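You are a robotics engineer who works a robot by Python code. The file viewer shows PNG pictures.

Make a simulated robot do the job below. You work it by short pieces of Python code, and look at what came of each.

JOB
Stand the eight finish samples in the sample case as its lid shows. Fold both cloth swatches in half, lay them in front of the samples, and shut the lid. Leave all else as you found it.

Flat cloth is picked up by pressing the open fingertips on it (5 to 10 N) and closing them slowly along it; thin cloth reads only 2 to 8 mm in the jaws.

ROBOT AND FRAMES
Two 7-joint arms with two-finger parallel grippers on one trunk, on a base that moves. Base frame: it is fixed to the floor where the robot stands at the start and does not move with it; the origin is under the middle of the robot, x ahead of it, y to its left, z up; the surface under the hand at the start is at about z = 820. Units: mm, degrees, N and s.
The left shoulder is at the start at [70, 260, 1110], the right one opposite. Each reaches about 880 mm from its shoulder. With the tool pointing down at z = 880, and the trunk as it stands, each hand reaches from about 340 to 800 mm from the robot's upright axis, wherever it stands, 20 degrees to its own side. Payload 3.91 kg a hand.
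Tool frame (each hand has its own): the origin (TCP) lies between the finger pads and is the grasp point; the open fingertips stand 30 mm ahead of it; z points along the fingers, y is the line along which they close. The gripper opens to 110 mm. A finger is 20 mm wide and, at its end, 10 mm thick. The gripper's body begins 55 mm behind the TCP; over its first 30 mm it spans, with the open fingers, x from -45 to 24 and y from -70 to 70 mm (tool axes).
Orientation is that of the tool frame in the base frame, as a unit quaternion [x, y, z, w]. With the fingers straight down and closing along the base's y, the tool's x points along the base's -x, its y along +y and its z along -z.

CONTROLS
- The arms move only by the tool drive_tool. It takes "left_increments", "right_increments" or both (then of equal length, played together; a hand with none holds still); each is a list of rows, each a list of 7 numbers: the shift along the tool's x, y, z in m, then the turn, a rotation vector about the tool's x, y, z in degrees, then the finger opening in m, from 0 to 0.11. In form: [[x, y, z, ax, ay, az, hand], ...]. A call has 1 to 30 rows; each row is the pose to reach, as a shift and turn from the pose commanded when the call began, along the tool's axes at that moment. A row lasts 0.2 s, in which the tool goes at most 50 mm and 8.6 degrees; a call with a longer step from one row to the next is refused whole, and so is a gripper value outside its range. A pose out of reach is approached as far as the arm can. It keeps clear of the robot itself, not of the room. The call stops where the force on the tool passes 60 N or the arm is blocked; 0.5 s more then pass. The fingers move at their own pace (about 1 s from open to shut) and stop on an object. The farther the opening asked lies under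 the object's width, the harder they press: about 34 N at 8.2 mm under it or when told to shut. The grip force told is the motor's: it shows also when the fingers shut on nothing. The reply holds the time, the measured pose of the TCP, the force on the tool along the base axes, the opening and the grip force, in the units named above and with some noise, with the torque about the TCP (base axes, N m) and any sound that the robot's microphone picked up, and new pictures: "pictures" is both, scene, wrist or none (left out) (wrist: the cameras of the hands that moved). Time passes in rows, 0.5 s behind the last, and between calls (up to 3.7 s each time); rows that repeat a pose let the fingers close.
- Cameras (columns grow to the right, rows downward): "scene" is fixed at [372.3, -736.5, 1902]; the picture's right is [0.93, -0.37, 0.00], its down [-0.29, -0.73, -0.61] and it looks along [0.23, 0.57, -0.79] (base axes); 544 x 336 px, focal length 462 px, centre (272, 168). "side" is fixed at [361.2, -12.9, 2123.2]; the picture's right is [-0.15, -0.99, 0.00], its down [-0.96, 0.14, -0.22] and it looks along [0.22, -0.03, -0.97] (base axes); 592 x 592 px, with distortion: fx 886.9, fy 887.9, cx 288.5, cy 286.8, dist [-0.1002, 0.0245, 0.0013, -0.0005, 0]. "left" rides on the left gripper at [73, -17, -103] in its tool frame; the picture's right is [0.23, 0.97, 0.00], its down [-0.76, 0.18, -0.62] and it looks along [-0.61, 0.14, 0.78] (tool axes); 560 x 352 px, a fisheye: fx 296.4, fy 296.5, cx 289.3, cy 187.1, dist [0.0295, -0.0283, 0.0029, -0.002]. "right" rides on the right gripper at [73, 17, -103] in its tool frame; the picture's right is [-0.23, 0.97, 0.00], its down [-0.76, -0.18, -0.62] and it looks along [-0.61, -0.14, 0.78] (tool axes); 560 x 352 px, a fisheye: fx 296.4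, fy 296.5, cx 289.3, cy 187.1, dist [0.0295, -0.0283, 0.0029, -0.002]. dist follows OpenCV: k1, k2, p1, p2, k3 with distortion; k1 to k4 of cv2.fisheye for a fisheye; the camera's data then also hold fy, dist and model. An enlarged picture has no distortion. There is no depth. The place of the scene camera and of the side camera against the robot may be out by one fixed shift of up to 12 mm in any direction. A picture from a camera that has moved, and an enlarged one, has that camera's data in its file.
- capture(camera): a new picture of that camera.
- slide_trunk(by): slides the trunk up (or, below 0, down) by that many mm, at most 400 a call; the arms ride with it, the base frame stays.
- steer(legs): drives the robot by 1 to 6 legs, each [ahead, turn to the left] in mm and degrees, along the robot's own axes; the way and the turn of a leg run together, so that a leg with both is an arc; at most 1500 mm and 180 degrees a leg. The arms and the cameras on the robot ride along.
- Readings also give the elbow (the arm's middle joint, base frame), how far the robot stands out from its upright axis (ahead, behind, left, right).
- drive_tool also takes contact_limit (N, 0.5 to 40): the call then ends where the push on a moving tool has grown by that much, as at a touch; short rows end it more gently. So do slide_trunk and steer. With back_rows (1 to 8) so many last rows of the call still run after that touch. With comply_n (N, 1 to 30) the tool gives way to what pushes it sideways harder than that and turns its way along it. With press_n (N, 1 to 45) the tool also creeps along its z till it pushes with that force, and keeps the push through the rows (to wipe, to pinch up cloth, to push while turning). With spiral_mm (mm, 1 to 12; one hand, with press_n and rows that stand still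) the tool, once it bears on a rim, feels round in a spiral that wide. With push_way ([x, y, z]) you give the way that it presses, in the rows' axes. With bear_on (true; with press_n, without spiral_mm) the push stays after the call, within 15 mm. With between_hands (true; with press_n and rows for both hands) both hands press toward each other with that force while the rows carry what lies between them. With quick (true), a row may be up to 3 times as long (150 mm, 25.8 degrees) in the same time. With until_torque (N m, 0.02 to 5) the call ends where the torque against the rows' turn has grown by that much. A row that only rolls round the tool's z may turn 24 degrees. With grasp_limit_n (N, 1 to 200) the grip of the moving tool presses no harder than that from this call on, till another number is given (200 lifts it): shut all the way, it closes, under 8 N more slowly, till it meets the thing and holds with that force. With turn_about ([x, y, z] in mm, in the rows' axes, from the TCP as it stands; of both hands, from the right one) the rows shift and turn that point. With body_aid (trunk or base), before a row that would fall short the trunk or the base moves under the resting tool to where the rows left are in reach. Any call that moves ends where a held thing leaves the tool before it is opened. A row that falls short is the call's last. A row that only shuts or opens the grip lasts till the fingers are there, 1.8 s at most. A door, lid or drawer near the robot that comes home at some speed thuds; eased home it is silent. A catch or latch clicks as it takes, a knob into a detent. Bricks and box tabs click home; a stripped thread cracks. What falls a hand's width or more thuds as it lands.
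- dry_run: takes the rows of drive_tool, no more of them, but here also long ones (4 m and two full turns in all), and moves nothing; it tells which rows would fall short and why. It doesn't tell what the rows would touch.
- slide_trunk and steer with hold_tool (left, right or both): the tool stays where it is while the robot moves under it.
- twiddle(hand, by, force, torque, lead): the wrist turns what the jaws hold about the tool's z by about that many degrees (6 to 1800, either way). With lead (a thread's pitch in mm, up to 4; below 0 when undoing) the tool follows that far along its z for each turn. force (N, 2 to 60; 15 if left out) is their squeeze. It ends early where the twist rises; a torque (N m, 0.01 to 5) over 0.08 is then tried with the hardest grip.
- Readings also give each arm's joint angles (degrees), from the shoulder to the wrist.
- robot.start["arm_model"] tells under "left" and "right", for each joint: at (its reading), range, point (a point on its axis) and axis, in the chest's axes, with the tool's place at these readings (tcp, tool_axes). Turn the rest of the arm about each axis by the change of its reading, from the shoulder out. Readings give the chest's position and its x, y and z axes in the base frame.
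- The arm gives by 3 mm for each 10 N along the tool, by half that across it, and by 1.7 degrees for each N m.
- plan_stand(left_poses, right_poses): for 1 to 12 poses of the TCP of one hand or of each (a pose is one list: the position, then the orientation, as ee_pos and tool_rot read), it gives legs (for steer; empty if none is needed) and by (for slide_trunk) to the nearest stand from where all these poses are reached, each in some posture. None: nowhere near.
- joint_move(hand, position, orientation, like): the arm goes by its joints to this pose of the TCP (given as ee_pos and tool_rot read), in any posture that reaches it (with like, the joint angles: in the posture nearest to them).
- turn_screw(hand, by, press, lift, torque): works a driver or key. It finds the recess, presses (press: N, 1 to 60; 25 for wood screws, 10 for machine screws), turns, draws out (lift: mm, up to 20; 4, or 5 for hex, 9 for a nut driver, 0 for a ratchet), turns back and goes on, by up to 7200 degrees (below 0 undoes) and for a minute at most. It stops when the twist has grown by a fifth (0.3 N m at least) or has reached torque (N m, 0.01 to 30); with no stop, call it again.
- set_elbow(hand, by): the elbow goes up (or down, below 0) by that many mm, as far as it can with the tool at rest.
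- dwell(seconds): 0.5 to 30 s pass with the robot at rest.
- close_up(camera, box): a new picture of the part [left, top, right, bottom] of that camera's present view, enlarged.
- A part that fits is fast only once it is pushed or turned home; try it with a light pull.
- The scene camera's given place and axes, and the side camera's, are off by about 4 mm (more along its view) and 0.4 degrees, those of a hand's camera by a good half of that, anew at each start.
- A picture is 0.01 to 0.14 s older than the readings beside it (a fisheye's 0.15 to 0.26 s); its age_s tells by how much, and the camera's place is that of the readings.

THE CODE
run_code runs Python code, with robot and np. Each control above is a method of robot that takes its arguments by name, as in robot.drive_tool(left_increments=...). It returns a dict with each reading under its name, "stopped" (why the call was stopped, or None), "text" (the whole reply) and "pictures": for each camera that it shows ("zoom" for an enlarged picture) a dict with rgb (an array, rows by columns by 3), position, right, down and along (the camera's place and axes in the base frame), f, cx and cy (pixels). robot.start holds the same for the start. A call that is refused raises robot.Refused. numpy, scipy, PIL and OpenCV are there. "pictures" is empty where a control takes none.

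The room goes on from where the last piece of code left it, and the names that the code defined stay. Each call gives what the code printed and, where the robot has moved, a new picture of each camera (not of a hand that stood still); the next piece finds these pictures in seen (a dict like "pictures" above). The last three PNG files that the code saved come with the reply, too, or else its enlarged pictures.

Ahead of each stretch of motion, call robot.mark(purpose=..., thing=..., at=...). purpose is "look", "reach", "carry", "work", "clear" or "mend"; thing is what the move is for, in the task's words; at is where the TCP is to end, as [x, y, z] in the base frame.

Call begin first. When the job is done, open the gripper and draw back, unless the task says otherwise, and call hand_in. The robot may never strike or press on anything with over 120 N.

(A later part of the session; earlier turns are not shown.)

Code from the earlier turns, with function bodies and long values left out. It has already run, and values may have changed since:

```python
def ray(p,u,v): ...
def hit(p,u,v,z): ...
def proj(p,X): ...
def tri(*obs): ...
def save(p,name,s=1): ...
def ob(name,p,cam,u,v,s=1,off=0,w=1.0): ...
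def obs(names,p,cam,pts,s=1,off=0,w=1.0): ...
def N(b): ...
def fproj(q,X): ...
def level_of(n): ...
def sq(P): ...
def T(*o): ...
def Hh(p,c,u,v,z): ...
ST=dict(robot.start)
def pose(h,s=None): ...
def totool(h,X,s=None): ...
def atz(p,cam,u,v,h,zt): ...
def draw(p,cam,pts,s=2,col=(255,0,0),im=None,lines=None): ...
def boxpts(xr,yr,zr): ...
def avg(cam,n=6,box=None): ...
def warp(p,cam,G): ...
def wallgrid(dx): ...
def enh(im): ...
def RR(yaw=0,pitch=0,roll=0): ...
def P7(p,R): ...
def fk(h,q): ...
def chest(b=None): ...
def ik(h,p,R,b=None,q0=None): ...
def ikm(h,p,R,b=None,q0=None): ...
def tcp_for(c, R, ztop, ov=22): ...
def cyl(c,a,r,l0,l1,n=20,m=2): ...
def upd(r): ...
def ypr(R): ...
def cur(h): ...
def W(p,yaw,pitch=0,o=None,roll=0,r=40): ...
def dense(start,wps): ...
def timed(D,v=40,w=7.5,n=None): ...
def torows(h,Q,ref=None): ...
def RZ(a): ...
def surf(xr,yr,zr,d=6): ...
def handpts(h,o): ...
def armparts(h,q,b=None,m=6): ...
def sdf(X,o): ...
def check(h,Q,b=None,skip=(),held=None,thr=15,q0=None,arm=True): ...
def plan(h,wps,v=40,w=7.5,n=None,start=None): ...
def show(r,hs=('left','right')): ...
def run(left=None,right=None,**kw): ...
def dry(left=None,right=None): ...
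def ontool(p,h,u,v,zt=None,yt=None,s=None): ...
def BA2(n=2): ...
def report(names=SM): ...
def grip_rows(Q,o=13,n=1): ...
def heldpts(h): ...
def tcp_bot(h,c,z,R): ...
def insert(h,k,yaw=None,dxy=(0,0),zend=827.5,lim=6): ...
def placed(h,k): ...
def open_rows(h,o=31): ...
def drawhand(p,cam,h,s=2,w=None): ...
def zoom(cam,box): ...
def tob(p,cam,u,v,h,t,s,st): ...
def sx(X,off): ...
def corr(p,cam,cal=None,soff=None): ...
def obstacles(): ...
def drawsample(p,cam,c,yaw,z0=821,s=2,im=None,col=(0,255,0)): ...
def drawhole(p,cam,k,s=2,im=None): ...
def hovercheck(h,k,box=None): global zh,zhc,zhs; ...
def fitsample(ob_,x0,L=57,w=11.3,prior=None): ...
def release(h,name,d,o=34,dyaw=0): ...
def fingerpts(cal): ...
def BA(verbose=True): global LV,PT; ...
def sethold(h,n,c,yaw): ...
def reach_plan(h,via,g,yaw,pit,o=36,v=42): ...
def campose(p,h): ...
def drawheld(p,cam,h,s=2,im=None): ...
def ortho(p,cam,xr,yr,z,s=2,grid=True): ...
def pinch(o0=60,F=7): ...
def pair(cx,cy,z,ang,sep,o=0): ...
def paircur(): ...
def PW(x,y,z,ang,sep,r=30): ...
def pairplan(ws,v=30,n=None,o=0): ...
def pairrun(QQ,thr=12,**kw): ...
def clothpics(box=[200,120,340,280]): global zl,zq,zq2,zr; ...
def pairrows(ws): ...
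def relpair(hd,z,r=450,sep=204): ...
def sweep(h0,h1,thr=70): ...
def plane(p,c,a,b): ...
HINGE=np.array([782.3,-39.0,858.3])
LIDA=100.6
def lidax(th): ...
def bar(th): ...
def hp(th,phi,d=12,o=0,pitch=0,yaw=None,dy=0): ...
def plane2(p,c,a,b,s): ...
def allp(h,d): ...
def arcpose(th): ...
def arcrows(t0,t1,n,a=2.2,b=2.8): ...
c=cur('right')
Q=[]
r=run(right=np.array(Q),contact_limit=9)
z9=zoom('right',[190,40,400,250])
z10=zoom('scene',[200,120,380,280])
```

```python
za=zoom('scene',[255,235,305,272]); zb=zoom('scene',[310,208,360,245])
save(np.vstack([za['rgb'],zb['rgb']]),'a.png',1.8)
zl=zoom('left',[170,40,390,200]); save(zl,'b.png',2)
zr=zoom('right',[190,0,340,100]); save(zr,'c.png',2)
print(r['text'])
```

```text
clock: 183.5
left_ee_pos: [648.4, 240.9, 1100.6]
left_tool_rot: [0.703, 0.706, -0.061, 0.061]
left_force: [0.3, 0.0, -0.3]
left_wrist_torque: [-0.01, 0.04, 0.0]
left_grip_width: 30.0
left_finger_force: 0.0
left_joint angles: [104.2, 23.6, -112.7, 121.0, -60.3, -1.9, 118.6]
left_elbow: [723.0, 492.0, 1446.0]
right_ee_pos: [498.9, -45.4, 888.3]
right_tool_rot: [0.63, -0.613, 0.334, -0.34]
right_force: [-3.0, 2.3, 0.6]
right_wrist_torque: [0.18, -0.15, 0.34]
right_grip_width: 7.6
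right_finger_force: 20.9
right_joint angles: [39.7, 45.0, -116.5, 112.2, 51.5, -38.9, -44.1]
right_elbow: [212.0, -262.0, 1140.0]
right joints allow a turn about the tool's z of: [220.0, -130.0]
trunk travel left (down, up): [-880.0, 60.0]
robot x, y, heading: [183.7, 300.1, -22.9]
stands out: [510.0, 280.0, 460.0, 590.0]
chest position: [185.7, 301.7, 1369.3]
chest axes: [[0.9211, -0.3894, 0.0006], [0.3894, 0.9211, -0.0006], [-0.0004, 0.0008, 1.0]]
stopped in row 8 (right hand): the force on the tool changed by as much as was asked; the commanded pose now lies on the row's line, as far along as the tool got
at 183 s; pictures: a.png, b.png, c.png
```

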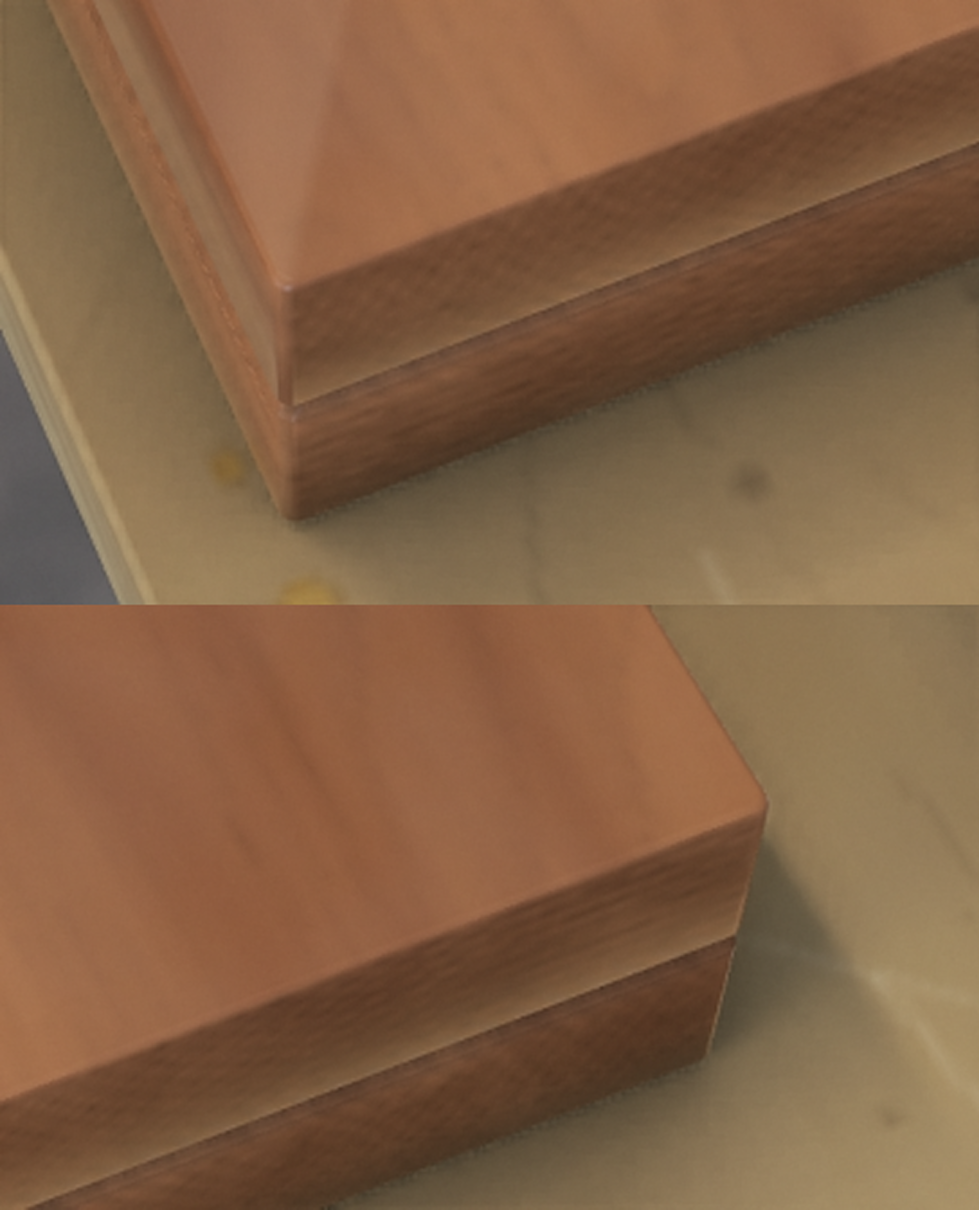

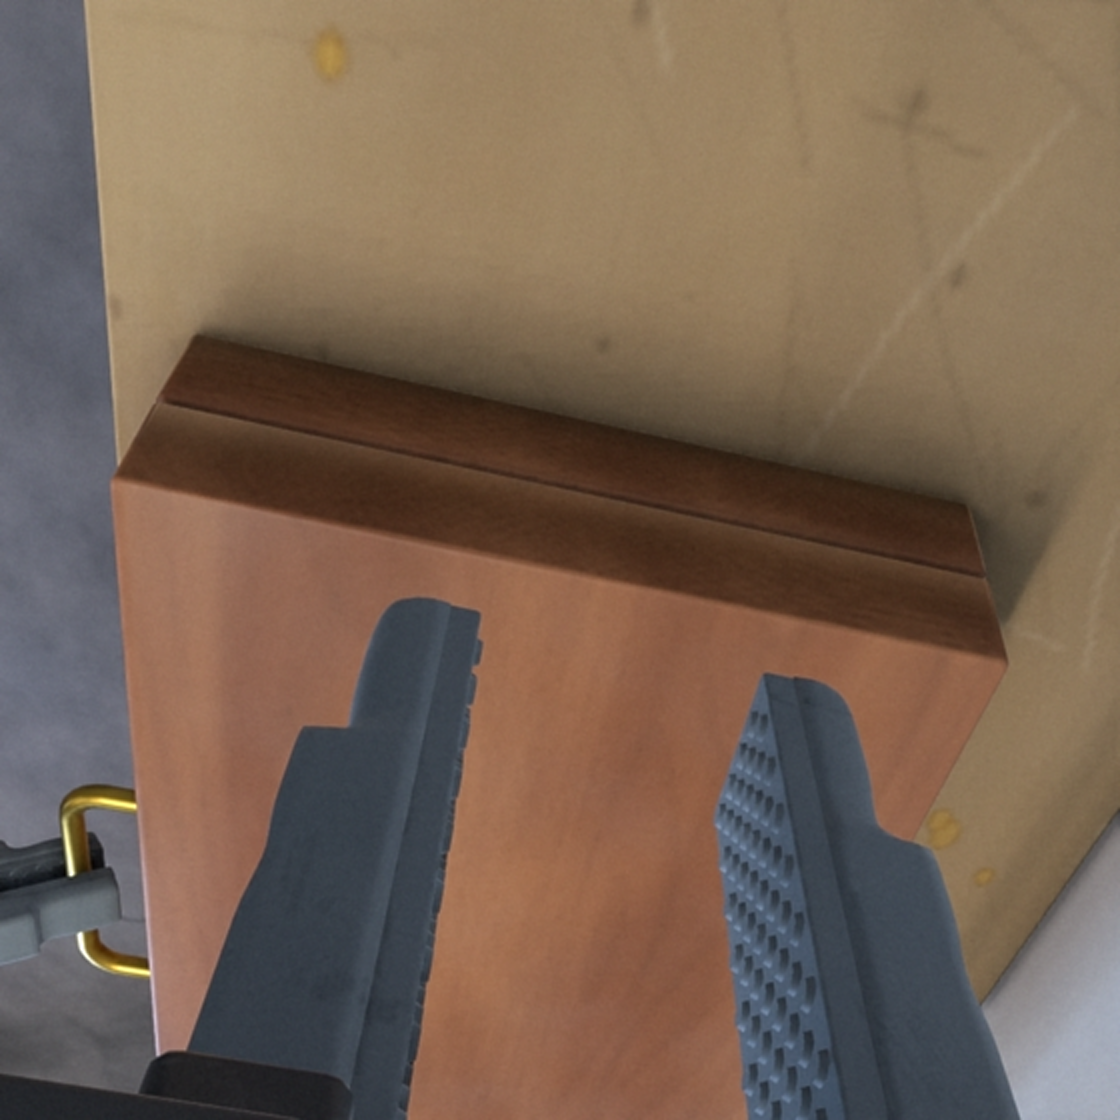

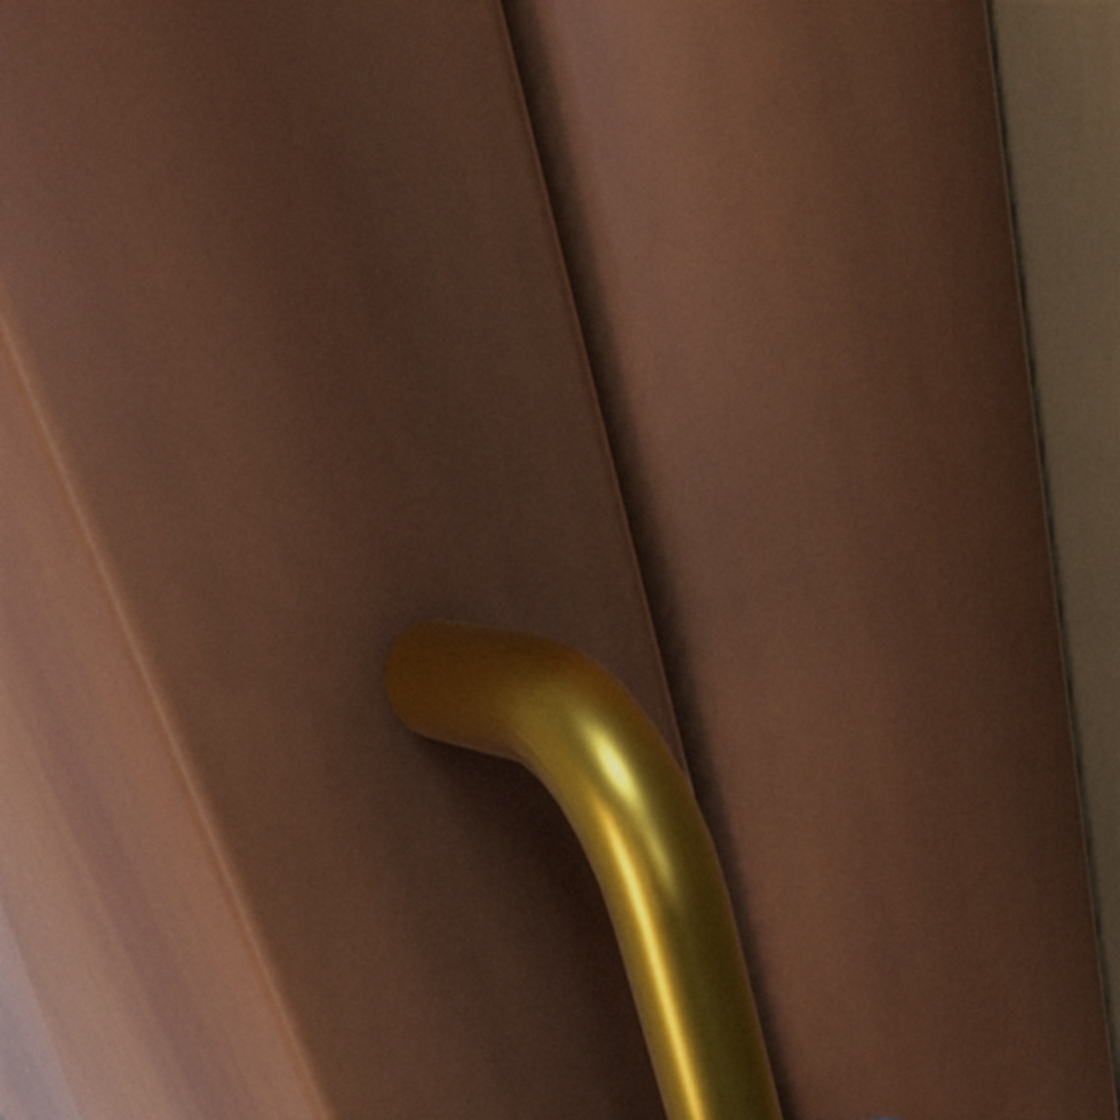

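```python
c=cur('right'); zt=pose('right')[1][:,2]
a=c.copy(); a[6]=24
END=c[:3]-100*zt+[10,-50,10]
Q=plan('right',[W(c[:3]-45*zt,c[3],c[4],28,c[5],r=25),W(END,c[3],0,45,c[5]+6)],start=a,v=30)
Q=np.vstack([a,Q]); print(Q.round(0))
check('right',Q,thr=20,skip=[k for k in obstacles() if k.startswith(('lid','handle'))])
txt=robot.dry_run(right_increments=torows('right',Q))['text']; print(txt)
if 'every row is in reach' in txt:
    robot.mark(purpose='clear',thing='lid of the sample case',at=[float(x) for x in END.round()])
    r=run(right=Q)
    z10=zoom('scene',[200,120,380,280]); save(z10,'b.png',2.4)
```

```text
[[499. -45. 888.  92.  -0. -57.  24.]
 [489. -46. 895.  92.  -0. -57.  25.]
 [469. -48. 908.  92.  -0. -57.  28.]
 [452. -60. 923.  92.  -0. -55.  33.]
 [439. -78. 938.  92.  -0. -53.  39.]
 [430. -91. 948.  92.  -0. -52.  43.]
 [425. -97. 953.  92.   0. -51.  45.]]
right rows 7 joint margin (14, 4, 6) near: {}
every row is in reach
t 186.4 stopped: None
  right [428.1, -98.7, 952.0] [ 91.    0.3 -50.6] F [-3.3, -2.6, 0.9] w 45.6 gf 0.1 q [45.7, 62.7, -120.5, 129.8, 44.5, -40.5, -43.8]
  ["right joints allow a turn about the tool's z of: [210.0, -120.0]"]
at 186 s; pictures: scene, right, side, b.png
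```

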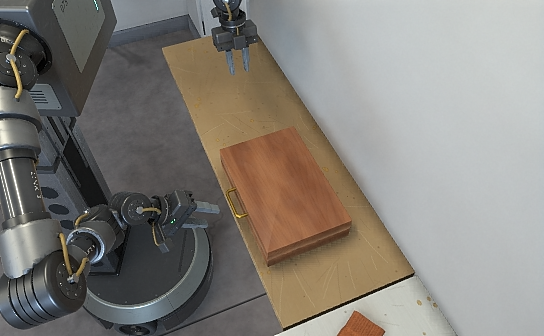

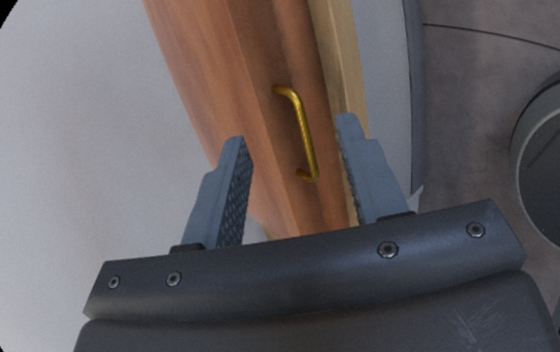

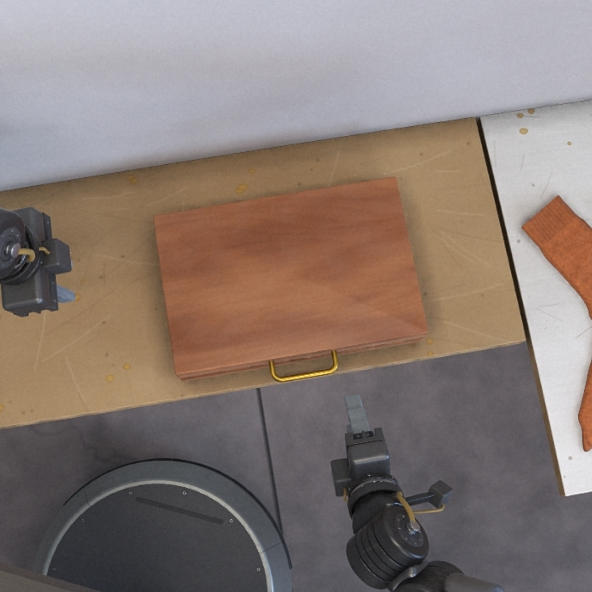

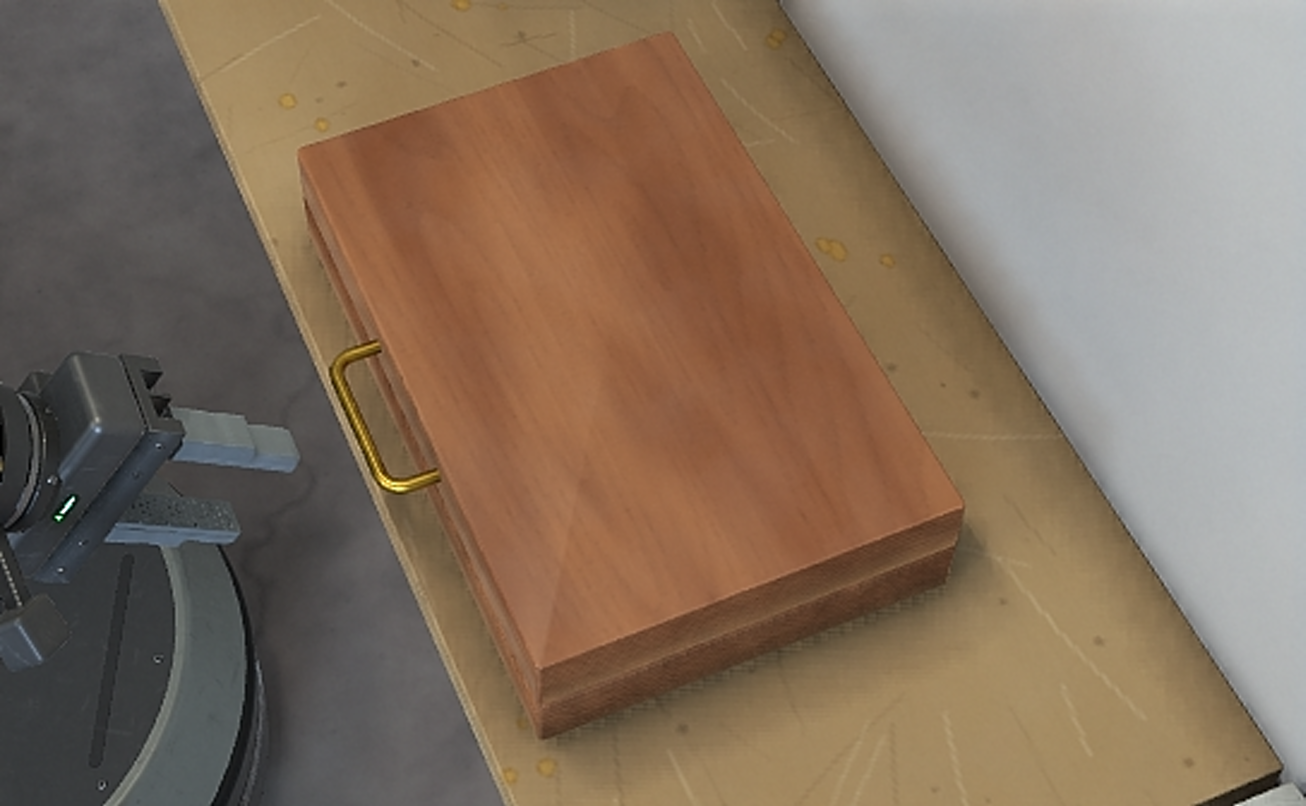

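```python
p0=robot.start['pictures']
a=robot.capture(camera='side')['pictures']['side']; b_=robot.capture(camera='scene')['pictures']['scene']
save(np.hstack([p0['side']['rgb'],a['rgb']]),'a.png',1.3); save(np.hstack([p0['scene']['rgb'],b_['rgb']]),'b.png',1.4)
```

```text
at 186 s; pictures: a.png, b.png
```

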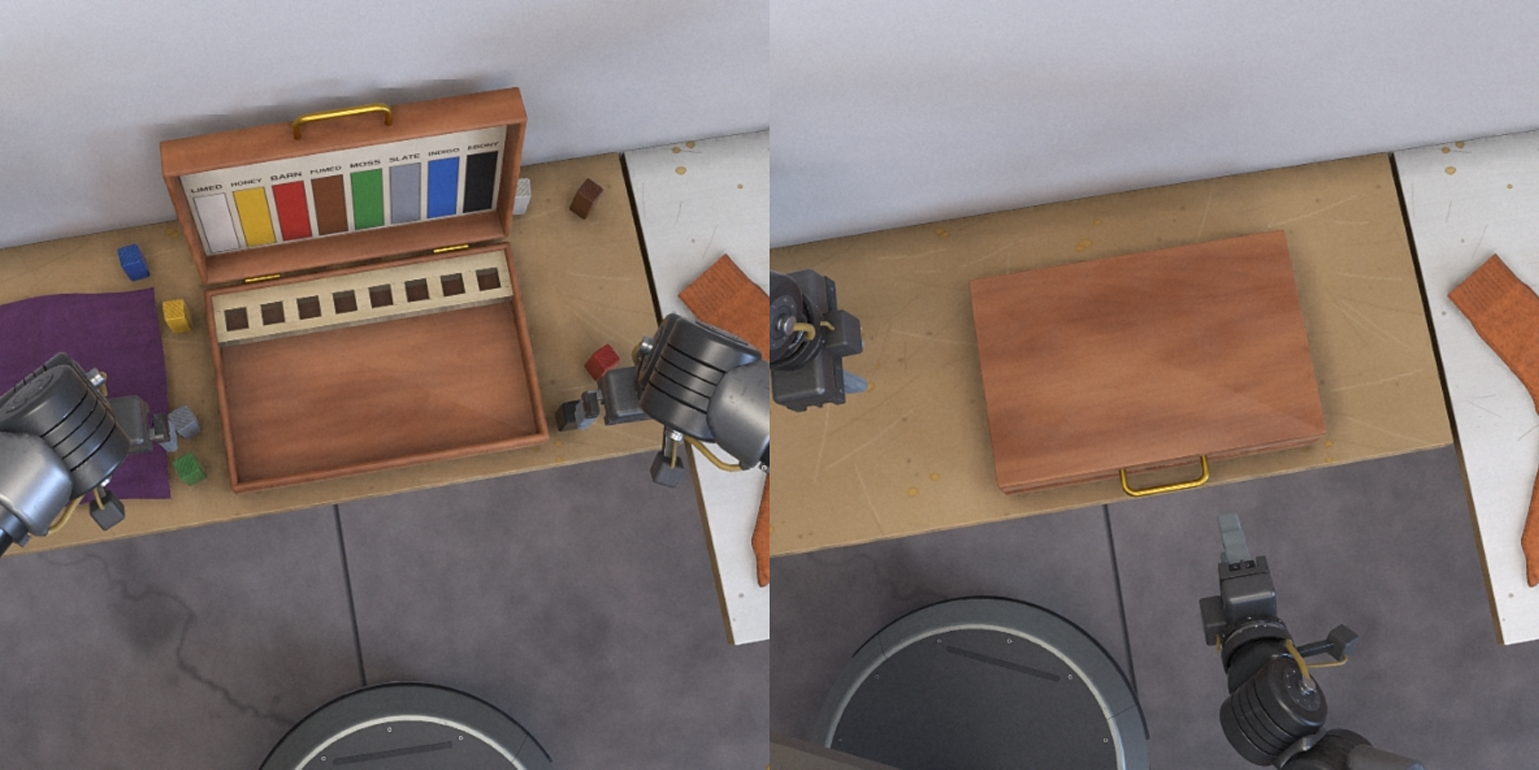

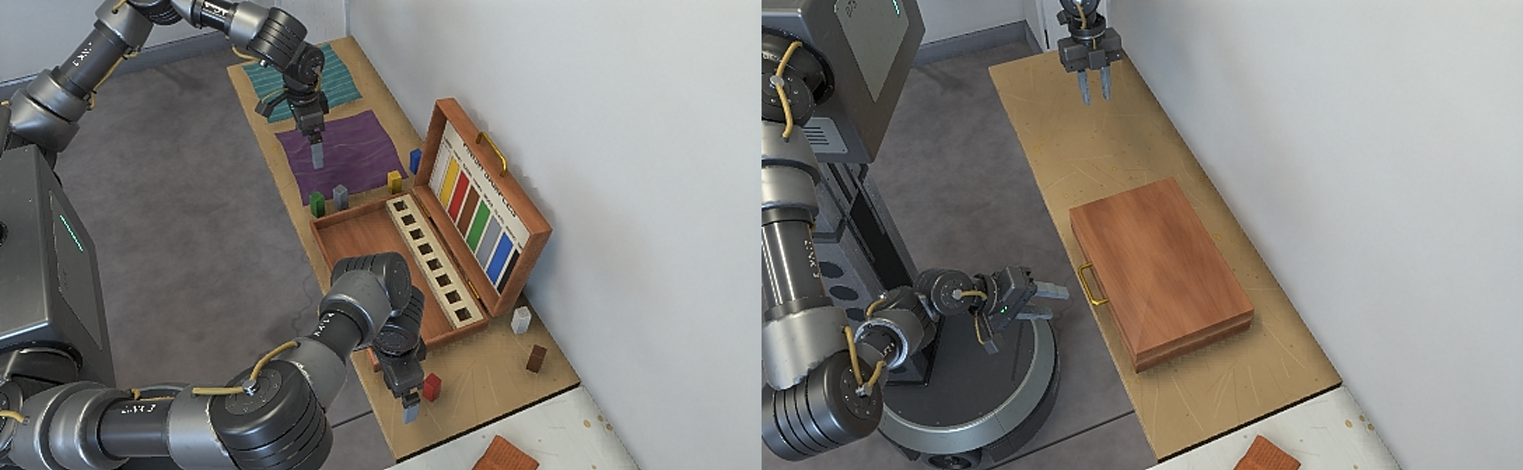

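Request:
hand_in()

```text
Handed in.
```

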